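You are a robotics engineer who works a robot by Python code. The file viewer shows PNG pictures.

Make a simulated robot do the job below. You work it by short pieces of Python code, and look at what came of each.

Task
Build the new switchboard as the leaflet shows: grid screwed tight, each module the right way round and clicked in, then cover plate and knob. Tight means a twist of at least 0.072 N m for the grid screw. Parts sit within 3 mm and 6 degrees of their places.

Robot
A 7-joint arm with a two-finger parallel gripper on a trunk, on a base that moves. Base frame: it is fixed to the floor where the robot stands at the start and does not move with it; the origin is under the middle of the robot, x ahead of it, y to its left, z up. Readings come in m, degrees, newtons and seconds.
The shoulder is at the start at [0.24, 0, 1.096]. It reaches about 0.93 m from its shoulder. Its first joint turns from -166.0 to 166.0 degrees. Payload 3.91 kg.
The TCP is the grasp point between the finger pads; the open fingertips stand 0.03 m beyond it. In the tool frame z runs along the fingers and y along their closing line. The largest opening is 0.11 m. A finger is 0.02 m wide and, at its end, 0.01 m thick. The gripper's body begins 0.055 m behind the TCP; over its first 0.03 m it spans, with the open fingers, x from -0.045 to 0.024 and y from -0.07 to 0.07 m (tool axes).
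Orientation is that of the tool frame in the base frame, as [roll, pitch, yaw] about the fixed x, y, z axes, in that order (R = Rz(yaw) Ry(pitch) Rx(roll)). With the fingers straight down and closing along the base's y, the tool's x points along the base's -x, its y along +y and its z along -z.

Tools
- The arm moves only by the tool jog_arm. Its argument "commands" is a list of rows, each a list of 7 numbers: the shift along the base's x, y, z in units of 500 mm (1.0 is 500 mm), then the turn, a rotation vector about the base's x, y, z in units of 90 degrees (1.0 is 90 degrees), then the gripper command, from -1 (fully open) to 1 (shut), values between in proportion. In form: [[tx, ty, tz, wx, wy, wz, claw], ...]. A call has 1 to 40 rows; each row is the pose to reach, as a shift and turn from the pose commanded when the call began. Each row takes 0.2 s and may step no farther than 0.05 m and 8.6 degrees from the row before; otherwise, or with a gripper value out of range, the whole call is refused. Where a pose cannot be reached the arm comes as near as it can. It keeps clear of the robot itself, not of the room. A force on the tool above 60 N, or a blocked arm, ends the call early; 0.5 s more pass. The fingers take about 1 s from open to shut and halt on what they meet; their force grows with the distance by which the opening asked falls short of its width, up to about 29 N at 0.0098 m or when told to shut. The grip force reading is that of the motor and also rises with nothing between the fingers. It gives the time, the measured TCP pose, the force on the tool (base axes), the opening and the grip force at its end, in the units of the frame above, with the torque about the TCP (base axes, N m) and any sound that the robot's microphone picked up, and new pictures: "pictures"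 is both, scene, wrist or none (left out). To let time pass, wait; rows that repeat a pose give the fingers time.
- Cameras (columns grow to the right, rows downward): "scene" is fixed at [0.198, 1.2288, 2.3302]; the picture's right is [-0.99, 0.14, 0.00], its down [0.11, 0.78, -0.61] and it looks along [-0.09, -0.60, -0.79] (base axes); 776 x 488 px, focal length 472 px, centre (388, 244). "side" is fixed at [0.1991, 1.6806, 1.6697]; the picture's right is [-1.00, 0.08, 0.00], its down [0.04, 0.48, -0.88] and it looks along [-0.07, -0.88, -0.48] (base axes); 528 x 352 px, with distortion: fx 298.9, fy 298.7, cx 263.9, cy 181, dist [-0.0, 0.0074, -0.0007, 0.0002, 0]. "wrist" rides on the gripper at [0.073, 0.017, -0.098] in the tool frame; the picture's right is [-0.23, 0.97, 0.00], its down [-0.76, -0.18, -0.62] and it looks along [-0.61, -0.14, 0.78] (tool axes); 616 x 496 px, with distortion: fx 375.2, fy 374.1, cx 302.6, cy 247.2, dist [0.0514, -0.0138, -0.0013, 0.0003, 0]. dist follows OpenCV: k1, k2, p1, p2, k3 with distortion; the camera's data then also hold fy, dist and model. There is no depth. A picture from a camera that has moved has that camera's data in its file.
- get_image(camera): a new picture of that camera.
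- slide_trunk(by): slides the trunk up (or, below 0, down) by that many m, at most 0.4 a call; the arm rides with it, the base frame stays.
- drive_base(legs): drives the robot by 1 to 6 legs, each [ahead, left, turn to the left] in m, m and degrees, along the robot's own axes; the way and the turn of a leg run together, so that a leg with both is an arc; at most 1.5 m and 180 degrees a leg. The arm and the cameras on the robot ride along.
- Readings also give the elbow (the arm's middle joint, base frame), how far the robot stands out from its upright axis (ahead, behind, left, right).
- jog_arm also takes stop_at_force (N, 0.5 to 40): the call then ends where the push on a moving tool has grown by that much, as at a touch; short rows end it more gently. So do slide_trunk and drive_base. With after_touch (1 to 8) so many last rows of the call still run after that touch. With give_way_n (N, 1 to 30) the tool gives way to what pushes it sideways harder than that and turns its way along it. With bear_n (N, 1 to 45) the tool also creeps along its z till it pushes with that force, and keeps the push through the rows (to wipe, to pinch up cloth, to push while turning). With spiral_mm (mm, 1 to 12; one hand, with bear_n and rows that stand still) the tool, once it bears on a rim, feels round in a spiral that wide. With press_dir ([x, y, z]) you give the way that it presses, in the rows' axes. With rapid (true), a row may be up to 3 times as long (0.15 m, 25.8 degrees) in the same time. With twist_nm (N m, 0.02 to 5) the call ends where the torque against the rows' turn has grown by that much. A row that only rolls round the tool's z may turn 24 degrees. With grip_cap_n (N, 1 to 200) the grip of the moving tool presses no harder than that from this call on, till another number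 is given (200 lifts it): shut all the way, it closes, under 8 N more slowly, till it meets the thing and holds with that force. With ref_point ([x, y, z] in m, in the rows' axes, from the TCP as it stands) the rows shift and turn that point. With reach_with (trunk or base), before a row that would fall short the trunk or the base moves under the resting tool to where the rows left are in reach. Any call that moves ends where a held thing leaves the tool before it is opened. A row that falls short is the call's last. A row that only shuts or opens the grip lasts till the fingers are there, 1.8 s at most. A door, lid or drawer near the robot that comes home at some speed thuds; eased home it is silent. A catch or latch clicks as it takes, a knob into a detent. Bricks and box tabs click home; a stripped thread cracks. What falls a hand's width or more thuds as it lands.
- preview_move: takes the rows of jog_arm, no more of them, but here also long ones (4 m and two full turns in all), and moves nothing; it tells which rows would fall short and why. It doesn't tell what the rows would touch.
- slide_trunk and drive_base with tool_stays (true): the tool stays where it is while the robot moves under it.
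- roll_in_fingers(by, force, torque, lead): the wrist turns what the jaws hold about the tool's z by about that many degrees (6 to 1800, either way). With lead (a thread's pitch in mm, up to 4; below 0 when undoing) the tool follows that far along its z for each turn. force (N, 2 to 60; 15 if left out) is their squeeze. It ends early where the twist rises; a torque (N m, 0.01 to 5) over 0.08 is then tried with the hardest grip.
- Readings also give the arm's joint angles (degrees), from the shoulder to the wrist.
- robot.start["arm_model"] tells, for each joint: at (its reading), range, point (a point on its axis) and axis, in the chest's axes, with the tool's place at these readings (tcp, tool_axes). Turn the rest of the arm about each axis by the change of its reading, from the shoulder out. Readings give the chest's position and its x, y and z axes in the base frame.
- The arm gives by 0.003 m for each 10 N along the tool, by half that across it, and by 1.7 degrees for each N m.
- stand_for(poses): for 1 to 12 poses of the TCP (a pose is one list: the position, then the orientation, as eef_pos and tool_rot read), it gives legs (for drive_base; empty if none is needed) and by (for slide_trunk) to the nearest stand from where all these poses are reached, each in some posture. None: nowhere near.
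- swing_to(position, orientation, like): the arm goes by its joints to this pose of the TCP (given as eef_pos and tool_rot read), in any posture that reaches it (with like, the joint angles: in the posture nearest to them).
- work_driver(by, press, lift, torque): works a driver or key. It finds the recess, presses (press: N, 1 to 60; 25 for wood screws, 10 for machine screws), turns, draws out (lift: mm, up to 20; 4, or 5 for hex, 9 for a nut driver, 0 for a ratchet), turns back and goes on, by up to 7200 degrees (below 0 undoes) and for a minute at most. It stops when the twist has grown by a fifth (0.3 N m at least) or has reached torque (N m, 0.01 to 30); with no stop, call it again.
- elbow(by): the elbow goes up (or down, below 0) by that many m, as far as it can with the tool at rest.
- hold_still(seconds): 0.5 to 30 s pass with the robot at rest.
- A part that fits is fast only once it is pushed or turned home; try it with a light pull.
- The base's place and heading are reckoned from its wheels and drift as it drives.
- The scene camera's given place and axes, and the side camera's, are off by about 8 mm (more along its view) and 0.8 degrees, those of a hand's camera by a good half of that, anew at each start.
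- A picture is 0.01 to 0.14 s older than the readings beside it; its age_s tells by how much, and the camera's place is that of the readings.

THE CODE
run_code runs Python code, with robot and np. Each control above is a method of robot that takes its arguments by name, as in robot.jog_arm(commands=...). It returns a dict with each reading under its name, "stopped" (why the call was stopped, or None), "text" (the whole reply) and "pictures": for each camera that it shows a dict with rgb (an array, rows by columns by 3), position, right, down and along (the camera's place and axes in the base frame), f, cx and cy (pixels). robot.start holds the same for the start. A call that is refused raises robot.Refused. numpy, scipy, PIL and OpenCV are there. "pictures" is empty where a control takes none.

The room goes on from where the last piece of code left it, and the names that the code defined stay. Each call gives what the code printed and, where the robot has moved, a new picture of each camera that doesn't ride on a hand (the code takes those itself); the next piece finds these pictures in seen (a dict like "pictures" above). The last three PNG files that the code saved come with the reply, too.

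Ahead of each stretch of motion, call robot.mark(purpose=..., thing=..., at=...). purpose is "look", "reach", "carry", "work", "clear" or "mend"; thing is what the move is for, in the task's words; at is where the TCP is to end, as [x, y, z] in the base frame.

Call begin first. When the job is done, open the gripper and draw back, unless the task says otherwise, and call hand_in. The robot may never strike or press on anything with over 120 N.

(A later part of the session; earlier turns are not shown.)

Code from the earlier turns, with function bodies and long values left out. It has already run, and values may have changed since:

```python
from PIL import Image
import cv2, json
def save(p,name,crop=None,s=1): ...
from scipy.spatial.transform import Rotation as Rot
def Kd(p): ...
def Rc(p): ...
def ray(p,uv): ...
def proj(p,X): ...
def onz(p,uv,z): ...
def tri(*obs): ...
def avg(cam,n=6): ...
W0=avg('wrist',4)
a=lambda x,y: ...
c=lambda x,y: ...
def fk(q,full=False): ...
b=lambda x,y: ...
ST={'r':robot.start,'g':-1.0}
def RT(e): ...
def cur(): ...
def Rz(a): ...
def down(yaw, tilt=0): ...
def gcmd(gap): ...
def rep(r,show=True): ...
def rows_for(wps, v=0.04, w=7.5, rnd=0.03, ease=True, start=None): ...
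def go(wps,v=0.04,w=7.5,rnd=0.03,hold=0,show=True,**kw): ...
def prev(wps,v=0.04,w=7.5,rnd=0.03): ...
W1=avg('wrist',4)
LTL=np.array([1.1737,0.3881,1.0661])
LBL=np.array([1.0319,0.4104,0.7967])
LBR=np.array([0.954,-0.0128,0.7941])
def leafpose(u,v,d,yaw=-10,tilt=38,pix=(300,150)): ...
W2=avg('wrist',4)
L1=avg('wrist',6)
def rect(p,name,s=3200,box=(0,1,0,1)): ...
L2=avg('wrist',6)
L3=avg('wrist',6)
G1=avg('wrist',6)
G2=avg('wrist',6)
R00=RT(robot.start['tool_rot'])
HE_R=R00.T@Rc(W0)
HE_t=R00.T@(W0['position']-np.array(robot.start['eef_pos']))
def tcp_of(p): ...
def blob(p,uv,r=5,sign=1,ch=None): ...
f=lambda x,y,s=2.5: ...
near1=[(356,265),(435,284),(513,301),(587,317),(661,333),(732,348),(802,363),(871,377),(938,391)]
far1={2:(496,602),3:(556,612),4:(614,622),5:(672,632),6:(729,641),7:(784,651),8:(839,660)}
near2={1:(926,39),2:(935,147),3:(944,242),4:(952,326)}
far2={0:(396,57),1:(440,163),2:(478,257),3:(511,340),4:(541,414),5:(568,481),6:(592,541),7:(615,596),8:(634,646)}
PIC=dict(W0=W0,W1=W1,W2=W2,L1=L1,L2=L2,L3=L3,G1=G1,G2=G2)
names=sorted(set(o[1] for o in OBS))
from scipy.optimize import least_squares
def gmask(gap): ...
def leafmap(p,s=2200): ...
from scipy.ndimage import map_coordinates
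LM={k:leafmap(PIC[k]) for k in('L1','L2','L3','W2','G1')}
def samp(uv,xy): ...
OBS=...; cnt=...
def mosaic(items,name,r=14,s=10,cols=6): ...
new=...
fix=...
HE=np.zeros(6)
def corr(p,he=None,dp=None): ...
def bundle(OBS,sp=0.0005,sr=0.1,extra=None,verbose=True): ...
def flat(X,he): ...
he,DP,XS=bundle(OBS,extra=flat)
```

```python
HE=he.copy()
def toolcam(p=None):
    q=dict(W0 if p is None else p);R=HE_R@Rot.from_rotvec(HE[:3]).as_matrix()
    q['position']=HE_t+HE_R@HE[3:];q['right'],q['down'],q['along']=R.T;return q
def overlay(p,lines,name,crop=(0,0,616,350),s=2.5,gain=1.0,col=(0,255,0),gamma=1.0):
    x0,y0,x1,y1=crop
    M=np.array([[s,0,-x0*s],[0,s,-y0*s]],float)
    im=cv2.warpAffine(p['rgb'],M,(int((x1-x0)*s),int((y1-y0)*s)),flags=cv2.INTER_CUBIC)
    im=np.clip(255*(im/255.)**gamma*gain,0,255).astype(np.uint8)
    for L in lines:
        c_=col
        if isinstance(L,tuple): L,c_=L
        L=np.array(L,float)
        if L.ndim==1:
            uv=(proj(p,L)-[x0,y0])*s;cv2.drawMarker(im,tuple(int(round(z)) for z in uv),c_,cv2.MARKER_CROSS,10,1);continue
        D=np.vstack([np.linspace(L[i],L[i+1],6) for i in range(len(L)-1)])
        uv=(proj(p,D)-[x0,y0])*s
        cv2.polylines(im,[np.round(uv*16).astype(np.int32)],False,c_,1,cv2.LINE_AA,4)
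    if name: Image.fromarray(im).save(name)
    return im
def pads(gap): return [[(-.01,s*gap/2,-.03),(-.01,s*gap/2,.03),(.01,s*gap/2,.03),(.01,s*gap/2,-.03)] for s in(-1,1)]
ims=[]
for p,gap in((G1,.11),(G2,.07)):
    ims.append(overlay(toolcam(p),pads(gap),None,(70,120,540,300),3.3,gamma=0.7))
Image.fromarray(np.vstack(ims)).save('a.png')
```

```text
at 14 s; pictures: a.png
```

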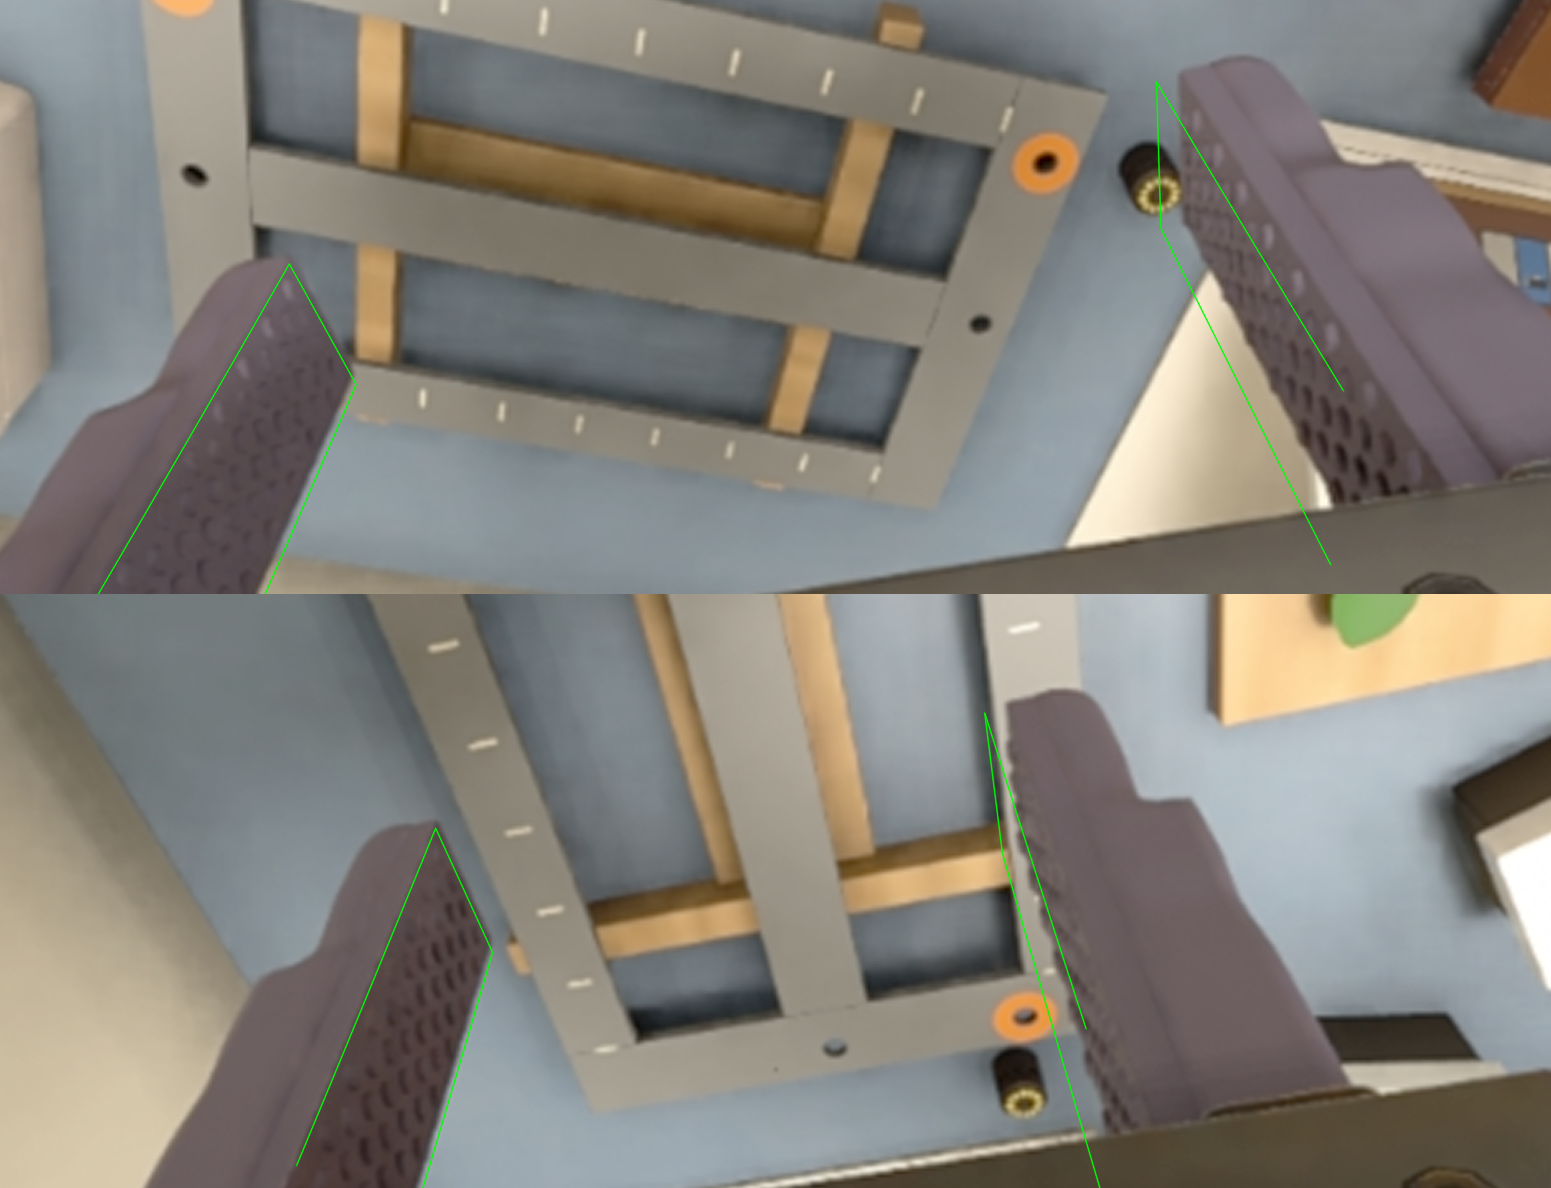

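```python
o_=lambda x,y:np.array([x/3.3+70,y/3.3+120])
FOBS=[(.11,-1,1,o_(289,257)),(.11,-1,-1,o_(354,383)),(.11,1,1,o_(1179,73)),(.11,1,-1,o_(1183,222)),(.07,-1,1,o_(436,227)),(.07,-1,-1,o_(491,356)),(.07,1,1,o_(1006,109))]
def fingers(he,ret=False):
    q=dict(W0);R=HE_R@Rot.from_rotvec(he[:3]).as_matrix();q['position']=HE_t+HE_R@he[3:];q['right'],q['down'],q['along']=R.T
    def r_(x): return np.r_[np.concatenate([(proj(q,(sx*(.01+x[0]*1e-3),sy*(g_/2+x[1]*1e-3),.03+x[2]*1e-3))-uv)/0.6 for g_,sy,sx,uv in FOBS]),x[0]/1,x[1]/2,x[2]/1]
    r0=r_(np.zeros(3));J=np.array([r_(e)-r0 for e in np.eye(3)]).T;x=-np.linalg.lstsq(J,r0,rcond=None)[0]
    return (x,r_(x)) if ret else r_(x)
he,DP,XS=bundle(OBS,extra=lambda X,he:np.r_[flat(X,he),fingers(he)])
print(fingers(he,True));HE=he.copy()
CP={k:corr(PIC[k],HE,DP[k]) for k in DP}
zg=np.mean([XS[n][2] for n in XS if n[:2] in('gn','gf')]);print('grid z',zg)
ob={(a_,b_):uv for a_,b_,uv in OBS}
gp={n:onz(CP['G1'],ob['G1',n],zg) for n in('ringL','ringR','holeL','holeR','gn0','gn8','gn4','gf4')}
gc=(gp['holeL']+gp['holeR'])/2;e1=gp['holeL']-gp['holeR'];print('grid centre',gc,'hole dist',np.linalg.norm(e1),'yaw',np.degrees(np.arctan2(e1[1],e1[0])));e1/=np.linalg.norm(e1);e2=np.cross([0,0,1],e1)
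loc=lambda X:np.array([(X-gc)@e1,(X-gc)@e2])*1e3
for n in gp: print(n,gp[n],loc(gp[n]))
for n,uv in dict(c1=(276,207),c2=(1015,370),c3=(884,686),w1=(359,294),w2=(928,412),w3=(891,513),w4=(879,563),w5=(846,641),w6=(365,410),w7=(368,470)).items(): print(n,loc(onz(CP['G1'],f(*uv),zg)))
print('spine',tri((CP['G1'],f(800,455)),(CP['G2'],f(836,497))))
zb=XS['bc1'][2]
for k,n in(('W1','bpinR'),('W2','bpinR'),('W2','bpinL'),('W1','bholeR'),('W2','bc1'),('W2','bc2')): print(k,n,onz(CP[k],ob[k,n],zb+(0.002 if 'pin' in n else 0)))
for n in('bpinR','bc1','bs1','usb','covc','woodc'):print(n,XS[n])
```

```text
he rot deg [-0.0298  0.3451 -0.1089] +- [0.1196 0.1102 0.0818] shift tool mm [  4.8578   4.1566 -10.8767] +- [0.5414 0.3551 1.0282]
G1 drot [ 0.07 -0.03  0.04] dpos [0.46 0.58 0.05] med 0.10 max 4.8
G2 drot [-0.07  0.02  0.02] dpos [-0.4  -0.52 -0.13] med 0.11 max 0.3
L1 drot [-0.07  0.04 -0.  ] dpos [-0.36  0.06  0.2 ] med 0.03 max 2.7
L2 drot [ 0.12 -0.01  0.04] dpos [ 0.05  1.05 -0.06] med 0.03 max 0.4
L3 drot [ 0.01  0.02 -0.07] dpos [ 0.16 -1.02 -0.36] med 0.05 max 0.2
W1 drot [-0.01 -0.03  0.02] dpos [0.02 0.12 0.11] med 0.21 max 0.3
W2 drot [-0.04 -0.06 -0.04] dpos [ 0.07 -0.26  0.2 ] med 0.12 max 0.2
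(array([0.1707, 1.2101, 0.1783]), array([-0.7301,  0.5597,  0.7559, -0.7586,  0.1895, -0.5457, -0.6465,  0.2204, -0.7448,  0.7262,  0.6413, -0.1906,  0.0379,  0.1241,  0.1707,  0.6051,  0.1783]))
grid z 0.8171928119629789
grid centre [ 0.9805 -0.1531  0.8172] hole dist 0.2069955647635697 yaw 79.56385917422864
ringL [ 0.9502 -0.0422  0.8172] [103.531   49.8785]
ringR [ 0.9128 -0.2461  0.8172] [-103.8139   49.7159]
holeL [ 0.9993 -0.0513  0.8172] [103.4978  -0.    ]
holeR [ 0.9618 -0.2548  0.8172] [-103.4978   -0.    ]
gn0 [ 0.9063 -0.2312  0.8172] [-90.3036  58.8145]
gn8 [ 0.9387 -0.0537  0.8172] [90.1104 59.1272]
gn4 [ 0.9224 -0.1427  0.8172] [-0.29  59.001]
gf4 [ 1.0388 -0.1639  0.8172] [ -0.1046 -59.3208]
c1 [-111.0451   70.2371]
c2 [111.5729  70.7134]
c3 [112.2867 -69.4034]
w1 [-89.8182  50.2369]
w2 [89.4774 51.1584]
w3 [89.5822 11.3337]
w4 [ 91.9008 -10.4115]
w5 [ 90.406  -49.4205]
w6 [-89.7991  11.6462]
w7 [-89.7644 -11.0848]
spine (array([ 0.972 , -0.0955,  0.8022]), [0.19, 0.21])
W1 bpinR [0.7668 0.3204 0.8512]
W2 bpinR [0.7666 0.3207 0.8512]
W2 bpinL [0.8033 0.5255 0.8512]
W1 bholeR [0.7171 0.3292 0.8492]
W2 bc1 [0.7849 0.3089 0.8492]
W2 bc2 [0.8247 0.5305 0.8492]
bpinR [0.7666 0.3207 0.8514]
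bc1 [0.7849 0.3088 0.8492]
bs1 [0.7828 0.2968 0.8093]
usb [0.7779 0.2032 0.8307]
covc [0.8268 0.3093 0.8236]
woodc [ 0.8872 -0.098   0.8073]
at 14 s; pictures: none, as the robot has not moved
```

```python
robot.mark(purpose='reach',thing='grid',at=[0.9805,-0.1531,0.840])
r=go([([0.9805,-0.1531,0.872],down(79.6),gcmd(0.046))],v=0.03,pictures='wrist')
p=r['pictures']['wrist'];R_=RT(r['tool_rot'])
print(R_.T@Rc(p),R_.T@(p['position']-np.array(r['eef_pos'])))
print(HE_R,HE_t)
G3=avg('wrist',5);PIC['G3']=G3
print(p['position'],G3['position'],p['along'],G3['along'])
SYNC=[(R_.T@Rc(p),R_.T@(p['position']-np.array(r['eef_pos'])))]
def gl(c,e1,pts,z): 
    e2=np.cross([0,0,1],e1);return [np.r_[(c+e1*x*1e-3+e2*y*1e-3)[:2],z] for x,y in pts]
def rc(x0,x1,y0,y1): return [(x0,y0),(x1,y0),(x1,y1),(x0,y1),(x0,y0)]
def gridlines(c,e1,z): return [gl(c,e1,rc(-112,112,-70,70),z),gl(c,e1,rc(-90,90,11,50),z),gl(c,e1,rc(-90,90,-50,-11),z)]
overlay(corr(G3),gridlines(gc,e1,zg),'a.png')
```

```text
t 15.9 pos [ 0.9806 -0.1534  0.8716] rot [-179.7, 0.4, -100.2] F [0.3, 0.4, 0.2] M [0.03, 0.01, 0.02] gap 0.05 gf 0.1 q [-7.6, 92.4, 97.3, 61.2, 84.9, 84.9, 46.8] | stopped: None
   > joints allow a turn about the tool's z of: [120.0, -220.0]
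[[-0.2261 -0.7608 -0.6084]
 [ 0.9741 -0.1772 -0.1404]
 [-0.001  -0.6244  0.7811]] [ 0.0722  0.0164 -0.0976]
[[-0.2266 -0.7628 -0.6057]
 [ 0.974  -0.1771 -0.1414]
 [ 0.0006 -0.622   0.7831]] [ 0.0733  0.018  -0.0978]
[ 0.9511 -0.2221  0.9686] [ 0.9511 -0.2221  0.9686] [ 0.251   0.5785 -0.7761] [ 0.251   0.5785 -0.7761]
at 16 s; pictures: scene, side, a.png
```

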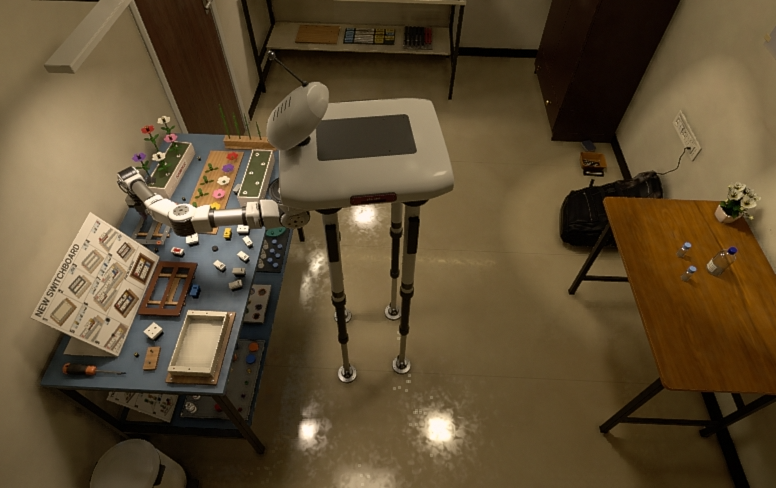

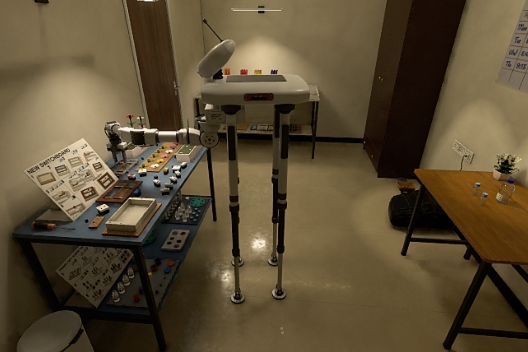

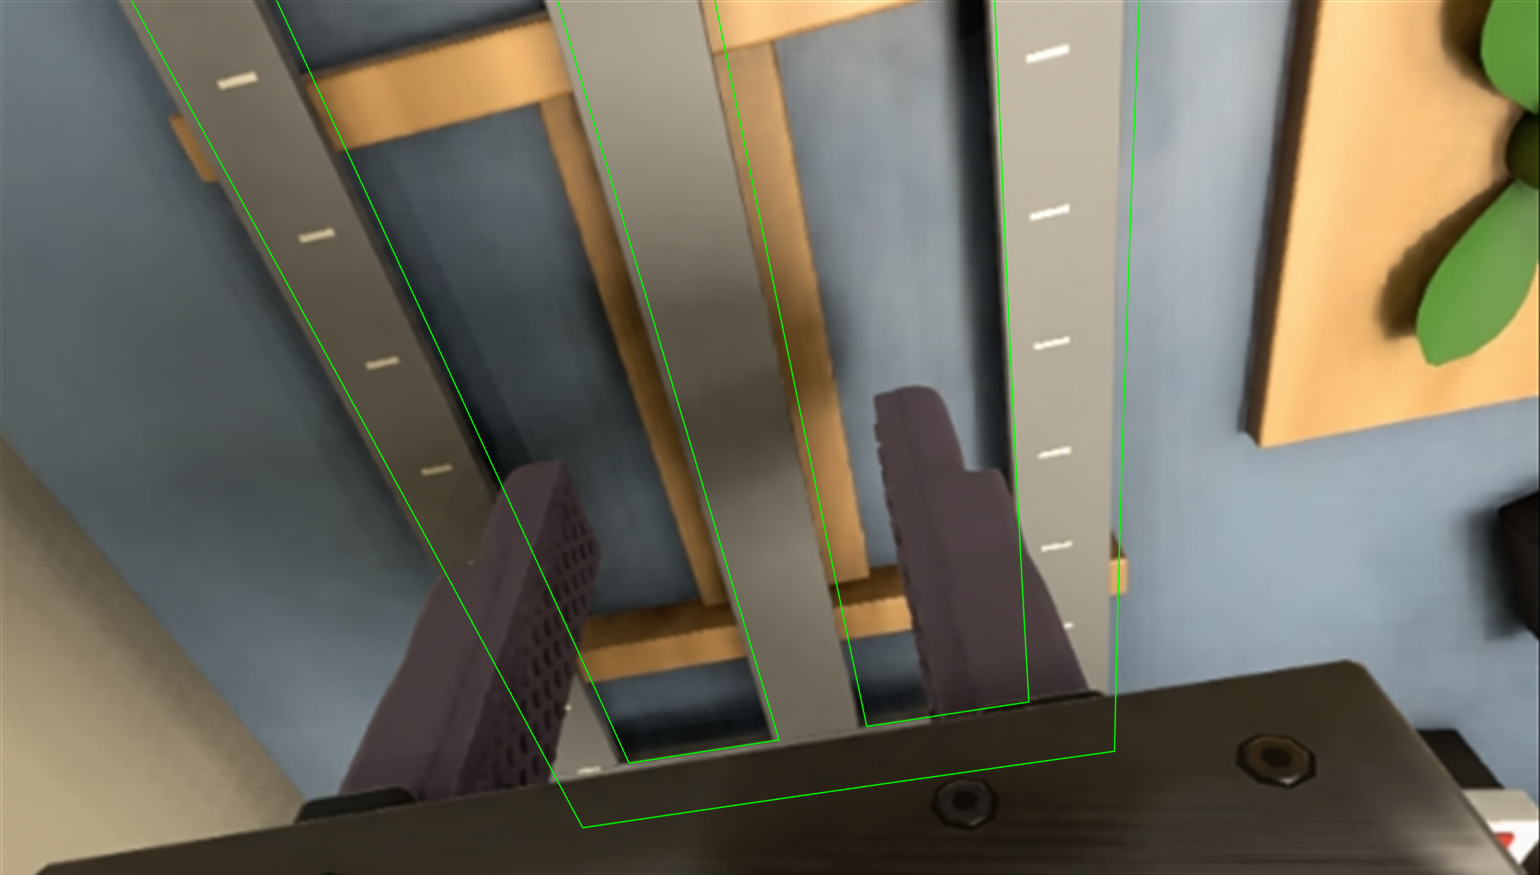

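```python
rd=[(W0,[0.4171,0.2486,1.0772],[-180,0,180]),(W1,[0.5525,0.3486,1.0774],[-179.9,0,179.9]),(W2,[0.7619,0.3693,1.032],[179.8,5.8,178.0]),(G1,[0.8888,-0.1181,0.992],[-179.8,-.1,-165.1]),(G2,[0.9688,-0.1811,0.9596],[179.9,-.2,-100.1]),(G3,[0.9806,-0.1534,0.8716],[-179.7,.4,-100.2])]
SYNC=[(RT(e).T@Rc(p),RT(e).T@(p['position']-np.array(t))) for p,t,e in rd]
for R_,t_ in SYNC: print(t_*1e3,np.degrees(Rot.from_matrix(R_@HE_R.T).as_rotvec()))
HE_R=Rot.from_matrix([s[0] for s in SYNC]).mean().as_matrix();HE_t=np.mean([s[1] for s in SYNC],0);print(HE_R,HE_t)
for i,uv in {2:(237,80),3:(317,235),4:(382,363),5:(437,469)}.items(): OBS.append(('G3','gf%d'%i,blob(G3,f(*uv),11)))
for i,uv in {2:(1047,53),3:(1049,212),4:(1051,343),5:(1054,453),6:(1056,546)}.items(): OBS.append(('G3','gn%d'%i,blob(G3,f(*uv),11)))
OBS.append(('G3','woodc',f(1263,448)))
he,DP,XS=bundle(OBS,extra=lambda X,he:np.r_[flat(X,he),fingers(he)])
print(fingers(he,True)[0]);HE=he.copy()
for n in XS:
    if not n.startswith('lf'): print(n,XS[n])
```

```text
[ 73.3  18.  -97.8] [0. 0. 0.]
[ 72.4296  16.7032 -97.6293] [-0.0856 -0.1365  0.1029]
[ 72.6621  16.5834 -97.1835] [-0.0413 -0.2051 -0.0461]
[ 73.459   16.6764 -97.6307] [-0.0079 -0.2853  0.045 ]
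[ 72.3731  16.7961 -97.6188] [-0.003  -0.2657  0.0739]
[ 72.1593  16.3573 -97.5931] [-0.0466 -0.1943 -0.0305]
[[-0.227  -0.7607 -0.6081]
 [ 0.9739 -0.1777 -0.1412]
 [-0.0006 -0.6243  0.7812]] [ 0.0727  0.0169 -0.0976]
he rot deg [-0.0303  0.3015 -0.1246] +- [0.1151 0.1016 0.0807] shift tool mm [  5.5239   5.3048 -10.6855] +- [0.5199 0.34   0.9734]
G1 drot [ 0.05 -0.05  0.  ] dpos [0.57 0.19 0.26] med 0.12 max 24.6
G2 drot [-0.06 -0.02 -0.01] dpos [ 0.15 -0.38 -0.02] med 0.08 max 40.3
G3 drot [0.02 0.01 0.01] dpos [-0.55  0.21 -0.07] med 0.20 max 56.9
L1 drot [-0.07  0.04 -0.  ] dpos [-0.35  0.09  0.15] med 0.03 max 2.7
L2 drot [ 0.12 -0.01  0.03] dpos [ 0.01  1.02 -0.06] med 0.03 max 0.4
L3 drot [ 0.    0.02 -0.07] dpos [ 0.08 -1.09 -0.44] med 0.05 max 0.2
W1 drot [ 0.01 -0.02  0.03] dpos [-0.01  0.21  0.07] med 0.22 max 0.3
W2 drot [-0.01 -0.04 -0.02] dpos [ 0.1  -0.25  0.11] med 0.13 max 0.2
[ 0.1408  1.033  -0.1685]
gn1 [ 0.9101 -0.2093  0.8163]
gn2 [ 0.9142 -0.187   0.8163]
gn3 [ 0.9183 -0.1648  0.8162]
gn4 [ 0.9223 -0.1425  0.8162]
gn5 [ 0.9262 -0.1202  0.8163]
gn6 [ 0.9305 -0.0978  0.8161]
gf2 [ 1.0269 -0.2306  0.8163]
gf3 [ 1.0351 -0.1863  0.8163]
gf4 [ 1.0389 -0.164   0.8163]
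gf5 [ 1.0431 -0.1418  0.8163]
gf6 [ 1.0474 -0.1195  0.8163]
gf7 [ 1.0515 -0.0971  0.8163]
gf8 [ 1.0555 -0.075   0.8162]
ringL [ 0.9499 -0.0417  0.8164]
holeL [ 0.9994 -0.0507  0.8162]
woodc [ 0.8866 -0.0978  0.8062]
bpinR [0.766  0.3217 0.8509]
bs1 [0.7822 0.2978 0.8089]
bc1 [0.7844 0.3098 0.8487]
usb [0.7773 0.2042 0.8302]
cyl1 [ 0.9586 -0.0112  0.8154]
covc [0.8262 0.3103 0.8231]
at 16 s; pictures: none, as the robot has not moved
```

```python
OBS=[(a_,('gf%d'%(int(b_[2])-1) if a_=='G3' and b_[:2]=='gf' else b_),uv) for a_,b_,uv in OBS]
he,DP,XS=bundle(OBS,extra=lambda X,he:np.r_[flat(X,he),fingers(he)])
print(fingers(he,True)[0]);HE=he.copy()
CP={k:corr(PIC[k],HE,DP[k]) for k in DP};ob={(a_,b_):uv for a_,b_,uv in OBS}
zg=np.mean([XS[n][2] for n in XS if n[:2] in('gn','gf')]);print('grid z',zg)
gp={n:onz(CP['G1'],ob['G1',n],zg) for n in('ringL','ringR','holeL','holeR')}
gc=(gp['holeL']+gp['holeR'])/2;e1=gp['holeL']-gp['holeR'];print('grid centre',gc,'hole dist',np.linalg.norm(e1),'yaw',np.degrees(np.arctan2(e1[1],e1[0])));e1/=np.linalg.norm(e1)
print(tcp_of(G3),DP['G3'])
overlay(CP['G3'],gridlines(gc,e1,zg),'a.png')
def cur():
    p=robot.get_image(camera='wrist')['pictures']['wrist'];return tcp_of(p)
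def rows_for(wps,v=0.04,w=7.5,rnd=0.03,ease=True,start=None):
    p0,R0=cur() if start is None else start
    P=[p0];Rs=[R0];G=[ST['g']]
    for wp in wps:
        P.append(np.array(wp[0],float));Rs.append(Rs[-1] if len(wp)<2 or wp[1] is None else wp[1]);G.append(G[-1] if len(wp)<3 or wp[2] is None else wp[2])
    dp=[];dq=[];dg=[]
    for i in range(len(P)-1):
        rv=Rot.from_matrix(Rs[i+1]@Rs[i].T).as_rotvec()
        T=max(np.linalg.norm(P[i+1]-P[i])/v,np.degrees(np.linalg.norm(rv))/w,0.05)
        n=max(int(np.ceil(T*20)),1)
        for k in range(n):
            s=k/n
            dp.append(P[i]+(P[i+1]-P[i])*s);dq.append(Rot.from_rotvec(rv*s).as_matrix()@Rs[i]);dg.append(G[i+1])
    dp.append(P[-1]);dq.append(Rs[-1]);dg.append(G[-1])
    dp=np.array(dp);dq=np.array(dq)
    m=max(int(20*(rnd/v)*2),1) if ease else 1
    def sm(A):
        B=np.concatenate([np.repeat(A[:1],m-1,0),A,np.repeat(A[-1:],m-1,0)]);C=np.cumsum(np.concatenate([np.zeros_like(B[:1]),B]),0)
        return (C[m:]-C[:-m])/m
    dp=sm(dp);dq=sm(dq);dg=[dg[0]]*(m//2)+dg+[dg[-1]]*m
    N=int(np.ceil((len(dp)-1)/20));idx=np.round(np.linspace(0,len(dp)-1,N+1)[1:]).astype(int)
    rows=[]
    for i in idx:
        U,_,Vt=np.linalg.svd(dq[i]);Rr=U@Vt
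        rv=np.degrees(Rot.from_matrix(Rr@R0.T).as_rotvec())
        rows.append([*((dp[i]-p0)/0.5),*(rv/90),float(np.clip(dg[i],-1,1))])
    rows[-1][6]=G[-1]
    return [[float(x) for x in r] for r in rows]
def grip(g_,**kw):
    r=robot.jog_arm(commands=[[0,0,0,0,0,0,float(g_)]],**kw);ST['g']=float(g_);return rep(r)
def pose():
    t,R=cur();x=-R[:,0]
    print('TCP',t,'yaw %.2f'%np.degrees(np.arctan2(x[1],x[0])),'lean',np.degrees(R[:2,2]).round(2));return t,R
```

```text
he rot deg [-0.0457  0.3071 -0.1166] +- [0.1057 0.0984 0.0794] shift tool mm [  5.5139   5.2803 -10.5812] +- [0.5153 0.3314 0.9298]
G1 drot [ 0.05 -0.05  0.02] dpos [0.57 0.18 0.28] med 0.12 max 4.8
G2 drot [-0.06 -0.03  0.  ] dpos [ 0.16 -0.36  0.03] med 0.10 max 0.3
G3 drot [ 0.02  0.03 -0.01] dpos [-0.55  0.23 -0.15] med 0.06 max 0.4
L1 drot [-0.07  0.04 -0.  ] dpos [-0.35  0.09  0.16] med 0.03 max 2.7
L2 drot [ 0.12 -0.    0.03] dpos [-0.    1.01 -0.07] med 0.03 max 0.4
L3 drot [ 0.    0.02 -0.07] dpos [ 0.1  -1.09 -0.44] med 0.05 max 0.2
W1 drot [ 0.01 -0.02  0.03] dpos [-0.    0.21  0.07] med 0.22 max 0.3
W2 drot [-0.01 -0.04 -0.02] dpos [ 0.09 -0.26  0.12] med 0.13 max 0.2
[ 0.135   1.0023 -0.1727]
grid z 0.8163163559815938
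grid centre [ 0.9804 -0.153   0.8163] hole dist 0.20768051081092742 yaw 79.55048719334455
(array([ 0.9811, -0.1529,  0.8716]), array([[-0.1761, -0.9843,  0.0062],
       [-0.9843,  0.1762,  0.0062],
       [-0.0072, -0.005 , -1.    ]])) [ 0.0004  0.0005 -0.0003 -0.0006  0.0002 -0.0001]
at 16 s; pictures: a.png
```

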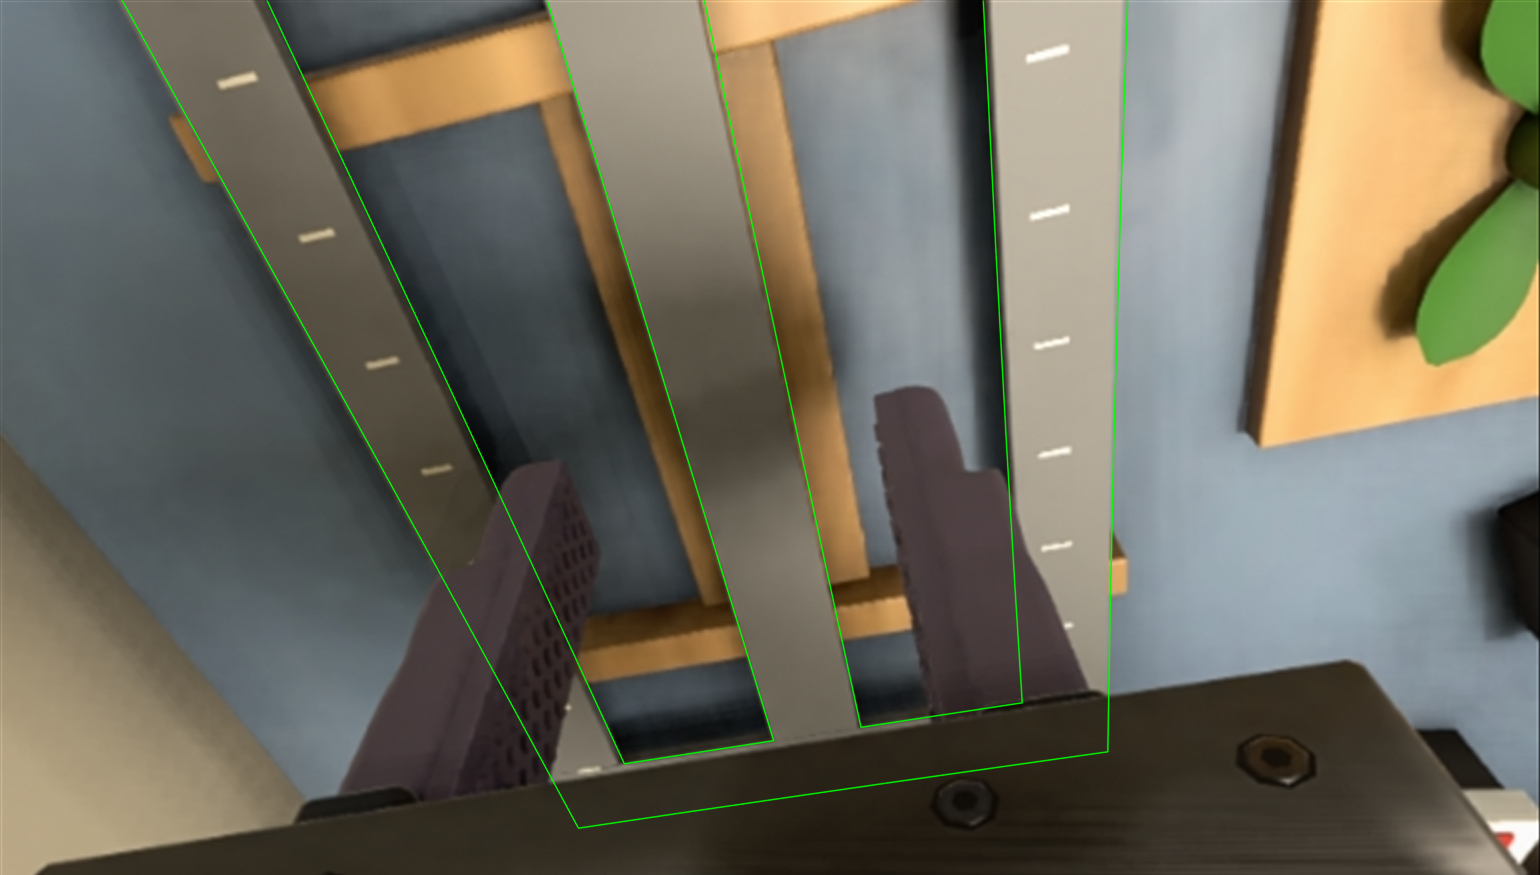

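```python
go([([0.9806,-0.1531,0.8385],down(79.55))],v=0.015,rnd=0.008)
pose()
grip(1.0)
G4=avg('wrist',3);pose()
robot.mark(purpose='carry',thing='grid',at=[0.7355,0.433,0.875])
go([([0.9806,-0.1531,0.875],None),([0.95,-0.15,0.92],None)],v=0.025,rnd=0.015)
G5=avg('wrist',5);pose()
Image.fromarray(np.vstack([overlay(corr(G4),gridlines(gc,e1,zg),None,s=2),overlay(corr(G5),[],None,s=2)])).save('a.png')
```

```text
t 17.1 pos [ 0.9806 -0.1543  0.84  ] rot [179.8, -0.2, -100.7] F [-0.2, 0.0, -0.6] M [0.04, -0.04, 0.02] gap 0.0459 gf 0.0 q [-7.2, 89.7, 98.5, 60.2, 85.8, 82.6, 47.8] | stopped: None
   > joints allow a turn about the tool's z of: [120.0, -220.0]
TCP [ 0.98   -0.1539  0.8385] yaw 79.34 lean [-0.21  0.02]
t 18.3 pos [ 0.9805 -0.1542  0.8397] rot [179.8, -0.2, -100.7] F [-0.4, 0.0, 0.7] M [-0.03, -0.03, 0.01] gap 0.0205 gf 29.2 q [-7.2, 89.7, 98.5, 60.2, 85.8, 82.6, 47.8] | stopped: None
   > mean force: [-0.1, 0.04, 0.32]
   > joints allow a turn about the tool's z of: [120.0, -220.0]
TCP [ 0.9798 -0.1538  0.8383] yaw 79.34 lean [-0.19  0.  ]
t 19.7 pos [ 0.9518 -0.1501  0.9209] rot [179.8, -0.2, -100.7] F [-0.2, -0.9, -0.1] M [-0.01, -0.02, 0.01] gap 0.0205 gf 29.5 q [-12.0, 96.6, 94.6, 70.7, 82.1, 87.9, 42.2] | stopped: None
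   > joints allow a turn about the tool's z of: [130.0, -220.0]
TCP [ 0.9499 -0.1505  0.9195] yaw 79.33 lean [-0.23 -0.17]
at 20 s; pictures: scene, side, a.png
```

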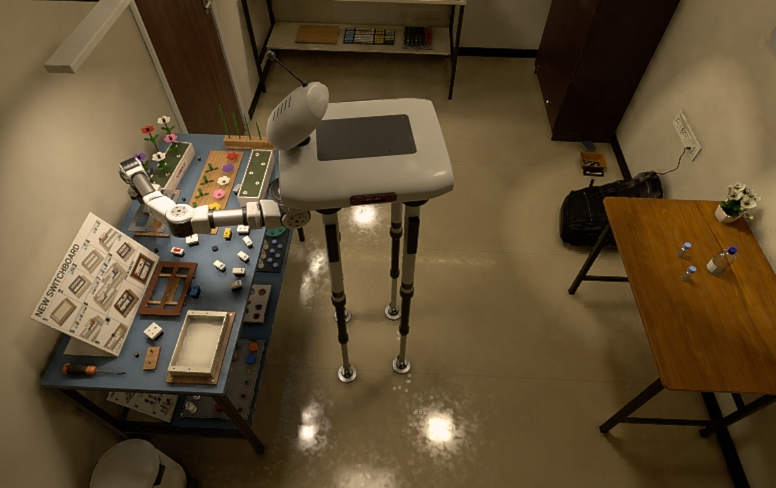

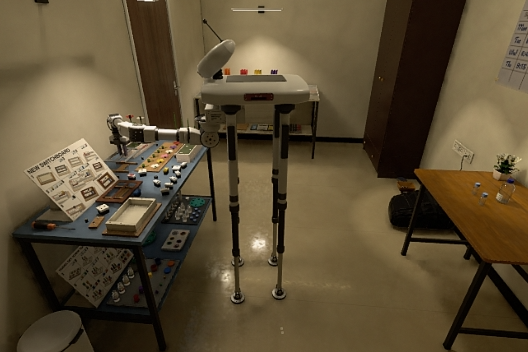

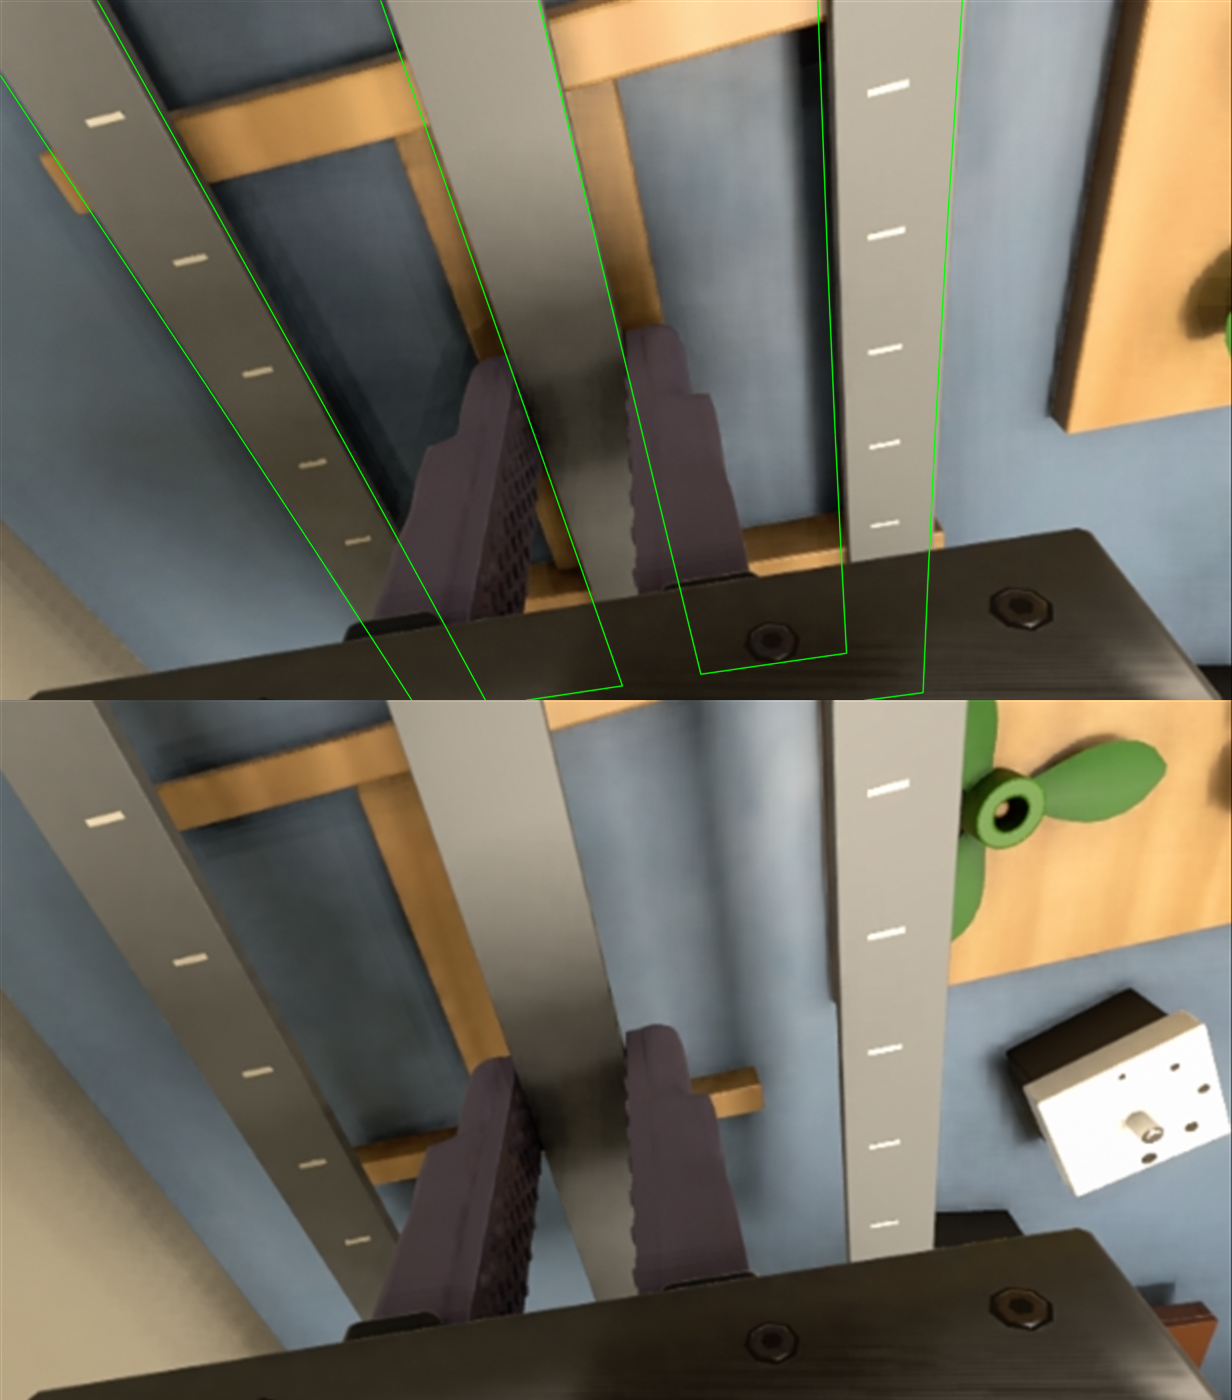

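```python
def pnp(p,X,uv,R0,t0):
    X=np.array(X,float);uv=np.array(uv,float)
    def res(x): return (proj(p,X@(Rot.from_rotvec(x[:3]).as_matrix()@R0).T+t0+x[3:])-uv).ravel()
    s=least_squares(res,np.zeros(6),x_scale=0.001)
    return Rot.from_rotvec(s.x[:3]).as_matrix()@R0,t0+s.x[3:],np.abs(s.fun).max()
tk={n:np.array([(XS[n]-gc)@e1,(XS[n]-gc)@np.cross([0,0,1],e1)]) for n in XS if n[:2] in('gn','gf')}
print({k:(v*1e3).round(2).tolist() for k,v in tk.items()})
PITCH=np.polyfit([int(n[2]) for n in tk],[v[0] for v in tk.values()],1);TY=np.mean([abs(v[1]) for v in tk.values()]);print(PITCH,TY)
tick=lambda n:np.array([(int(n[2])-4)*PITCH[0],TY*(1 if n[1]=='n' else -1),0])
t4,R4=tcp_of(G4);Rg0=R4.T@Rz(79.55);tg0=R4.T@(gc-t4)
GN=['gn2','gn3','gn4','gn5','gn6','gf1','gf2','gf3','gf4','gf5']
def grid_in_hand(p):
    q=toolcam(p);X=np.array([tick(n) for n in GN]);uv=[blob(p,u,12 if u[1]<140 else 10) for u in proj(q,X@Rg0.T+tg0)]
    R,t,e=pnp(q,X,uv,Rg0,tg0);print('in hand',t*1e3,Rot.from_matrix(np.diag([-1,1,-1])@R).as_euler('xyz',degrees=True),e);return R,t
Rg,tg=grid_in_hand(G5);print(tg0*1e3)
go([([0.86,-0.08,0.97],down(110)),([0.78,0.03,1.0],down(172))],w=8)
M1=avg('wrist',5);save(M1,'a.png',(0,0,616,350),2.5)
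go([([0.7375,0.445,0.97],down(259.8))],w=8)
B1=avg('wrist',5);save(B1,'b.png',(0,0,616,350),2.5);pose()
grid_in_hand(B1)
```

```text
{'gn1': [-68.04, 58.88], 'gn2': [-45.42, 58.86], 'gn3': [-22.78, 58.92], 'gn4': [-0.12, 58.96], 'gn5': [22.48, 59.24], 'gn6': [45.25, 59.03], 'gf2': [-45.27, -59.63], 'gf3': [-22.69, -59.76], 'gf4': [-0.1, -59.72], 'gf5': [22.52, -59.6], 'gf6': [45.19, -59.84], 'gf7': [67.89, -59.81], 'gf8': [90.41, -59.76], 'gf1': [-67.82, -59.64]}
[ 0.0226 -0.0906] 0.05940310958928953
in hand [-0.8426 -0.0084 21.8515] [-0.0787 -0.1688  0.1394] 0.3463691239905131
[-0.9377 -0.5147 22.0093]
t 23.0 pos [0.7803 0.0317 1.0015] rot [180.0, 0.3, -7.9] F [0.0, -1.0, -0.8] M [-0.01, 0.03, 0.01] gap 0.0205 gf 29.0 q [-52.9, 108.3, 83.0, 119.0, 70.3, 87.3, -59.0] | stopped: None
   > joints allow a turn about the tool's z of: [230.0, -120.0]
t 26.0 pos [0.7358 0.446  0.9728] rot [179.9, 0.1, 80.0] F [-0.1, 0.4, -0.8] M [-0.01, 0.0, -0.02] gap 0.0205 gf 29.2 q [-96.1, 107.2, 91.7, 102.4, 73.4, 84.6, -85.3] | stopped: None
   > joints allow a turn about the tool's z of: [260.0, -70.0]
TCP [0.7364 0.4467 0.9732] yaw -100.07 lean [0.14 0.05]
in hand [-0.8979 -0.1372 21.803 ] [-0.1715 -0.1405  0.0456] 0.43410355274119183
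at 26 s; pictures: scene, side, a.png, b.png
```

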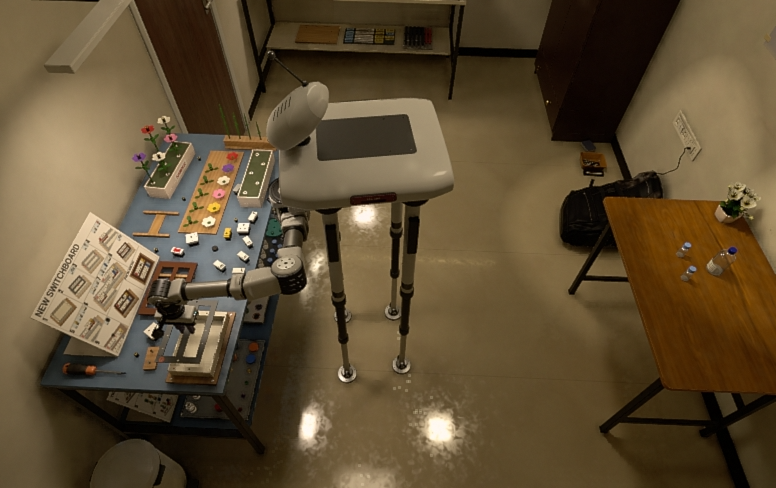

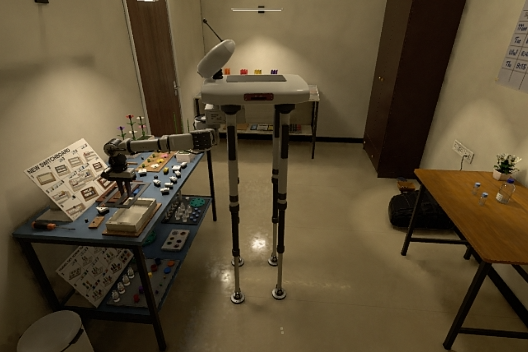

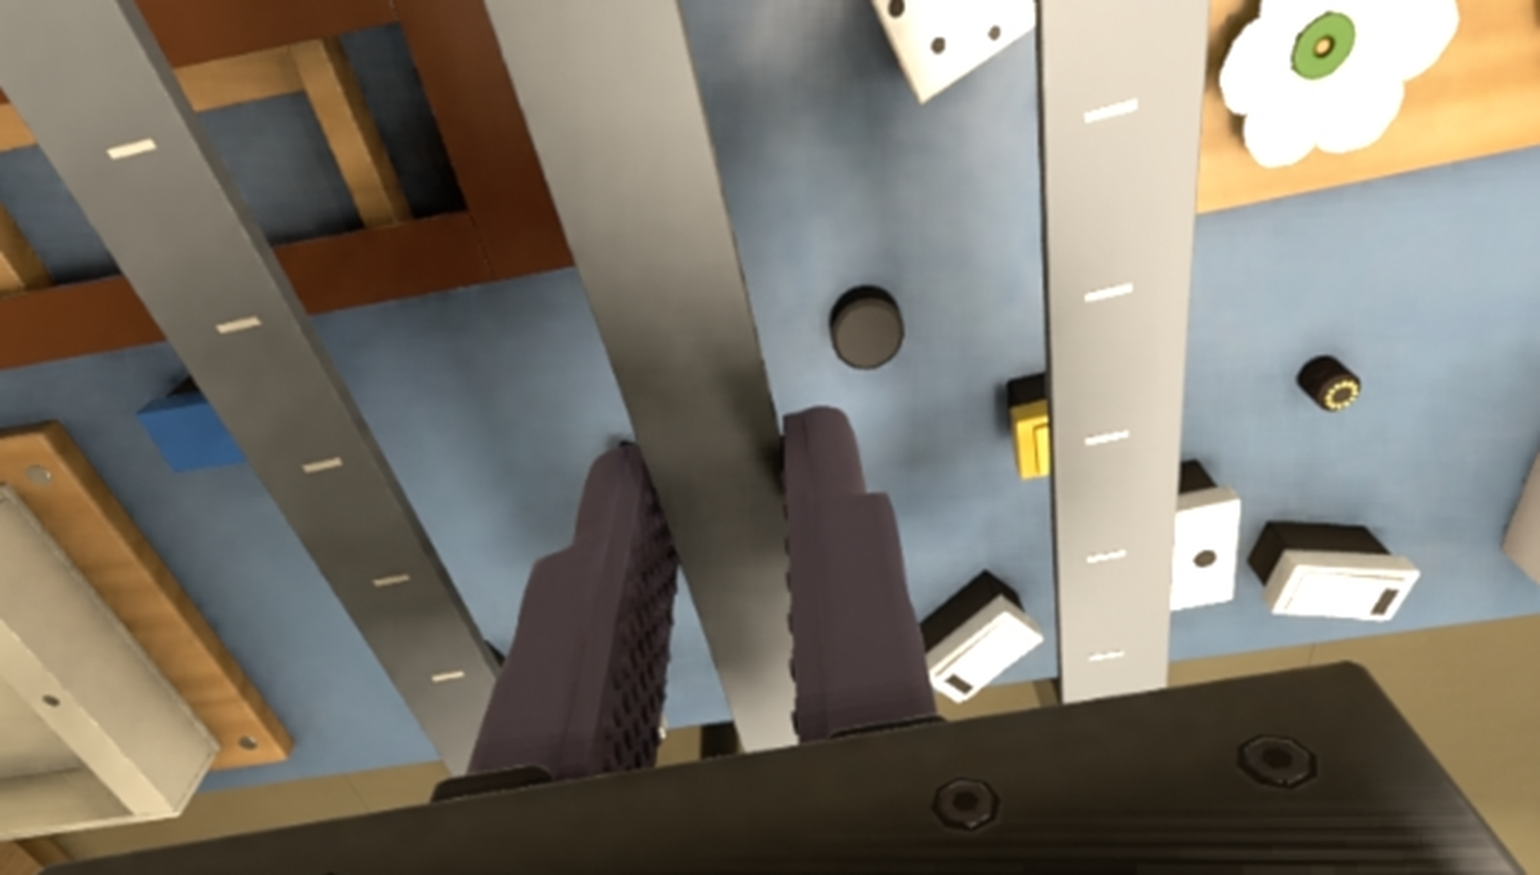

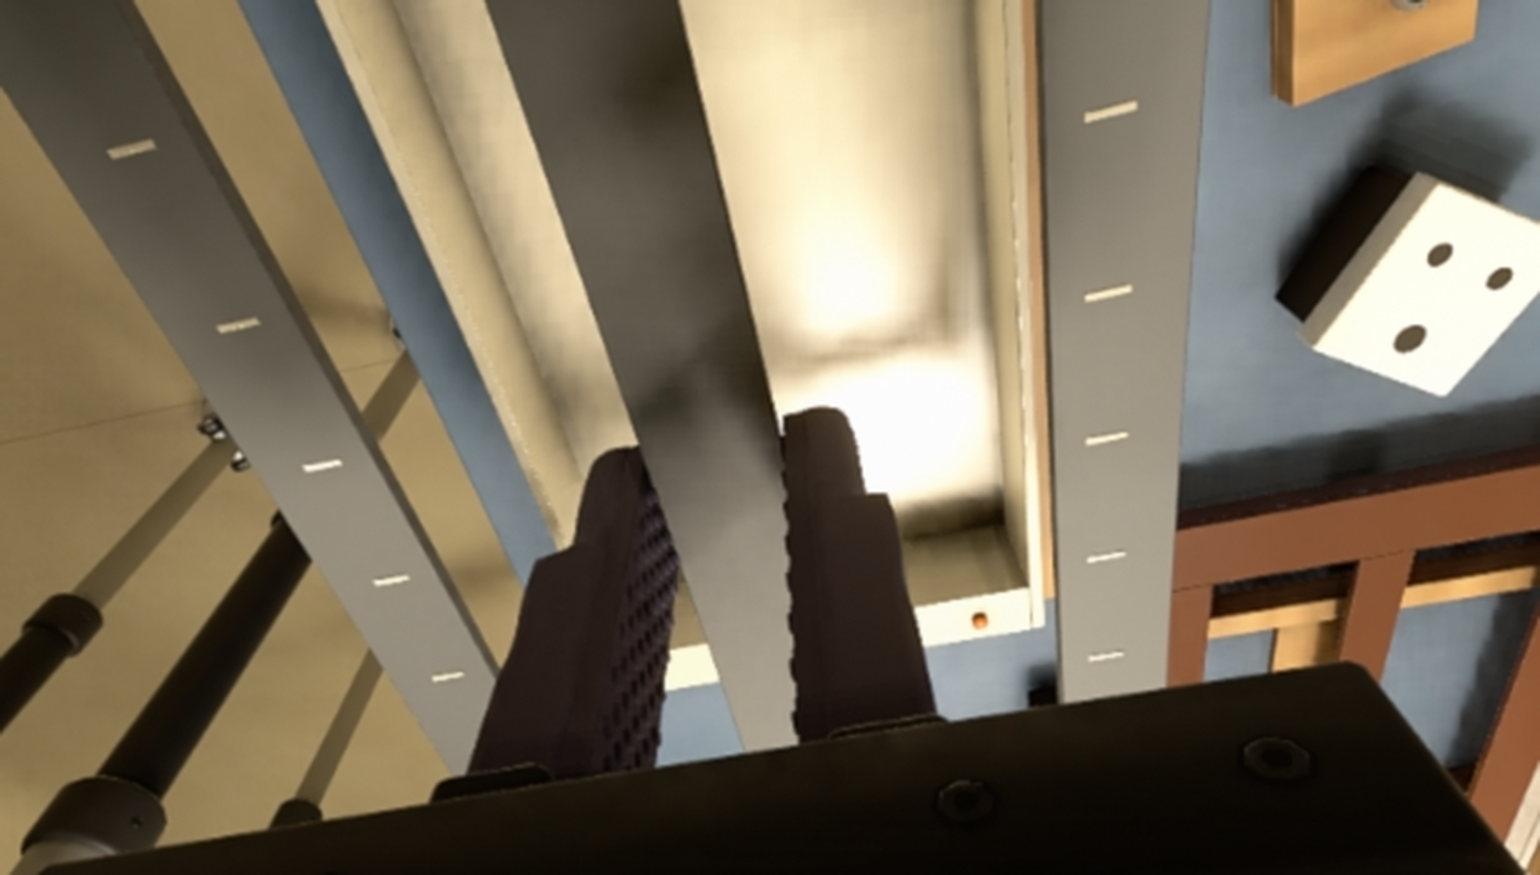

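```python
PIC.update(M1=M1,B1=B1,G5=G5)
org=(1,0,-1)
new=[('B1','sk1E',blob(B1,f(1409,338),10,-1)),('B1','sk1a',blob(B1,f(1440,254),8,-1)),('B1','sk1b',blob(B1,f(1499,278),8,-1)),
('W2','sk1E',blob(W2,f(627,394,2),7,-1)),('W2','sk1a',blob(W2,f(671,395,2),6,-1)),('W2','sk1b',blob(W2,f(652,422,2),6,-1)),
('B1','bpinRc',blob(B1,f(980,620),6,-1,(0,0,1))),('W1','bpinRc',blob(W1,f(633,531,2),5,-1,(0,0,1))),('W2','bpinRc',blob(W2,f(455,168,2),7,-1,(0,0,1))),('W2','bpinLc',blob(W2,f(1046,108,2),8,1,(1,-1,0))),
('B1','bc1',f(1044,625)),('M1','bholeR',blob(M1,f(51,700),6,-1)),('M1','bs1',f(39,473)),('M1','bs2',f(247,742)),('W1','bs2',blob(W1,f(586,313,2),7,1,(-1,0,1))),
('M1','rg5',blob(M1,f(897,7),3,-1)),('M1','rg4',blob(M1,f(938,45),6,-1)),('M1','rg3',blob(M1,f(994,33),5,-1)),
('G2','rg5',blob(G2,f(1426,560),5,-1)),('G2','rg4',blob(G2,f(1470,527),5,-1)),('G2','rg3',blob(G2,f(1483,487),5,-1)),('G2','rg2',blob(G2,f(1453,464),4,-1)),('G2','rg1',blob(G2,f(1399,473),4,-1)),
('G5','rg5',blob(G5,f(1149,458,2),6,-1)),('G5','rg4',blob(G5,f(1191,427,2),6,-1)),('G5','rg3',blob(G5,f(1204,388,2),5,-1)),('G5','rg2',blob(G5,f(1174,367,2),5,-1)),('G5','rg1',blob(G5,f(1122,376,2),4,-1)),
('M1','bc4',f(177,815)),('W1','bc4',f(610,347,2)),('B1','hold1',f(1293,106)),('W2','hold1',f(745,307,2)),('M1','knob',f(868,334)),('W1','knob',f(149,526,2))]
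mosaic([(PIC[a_],uv,a_+b_) for a_,b_,uv in new],'a.png',10,9,8)
```

```text
at 26 s; pictures: a.png
```

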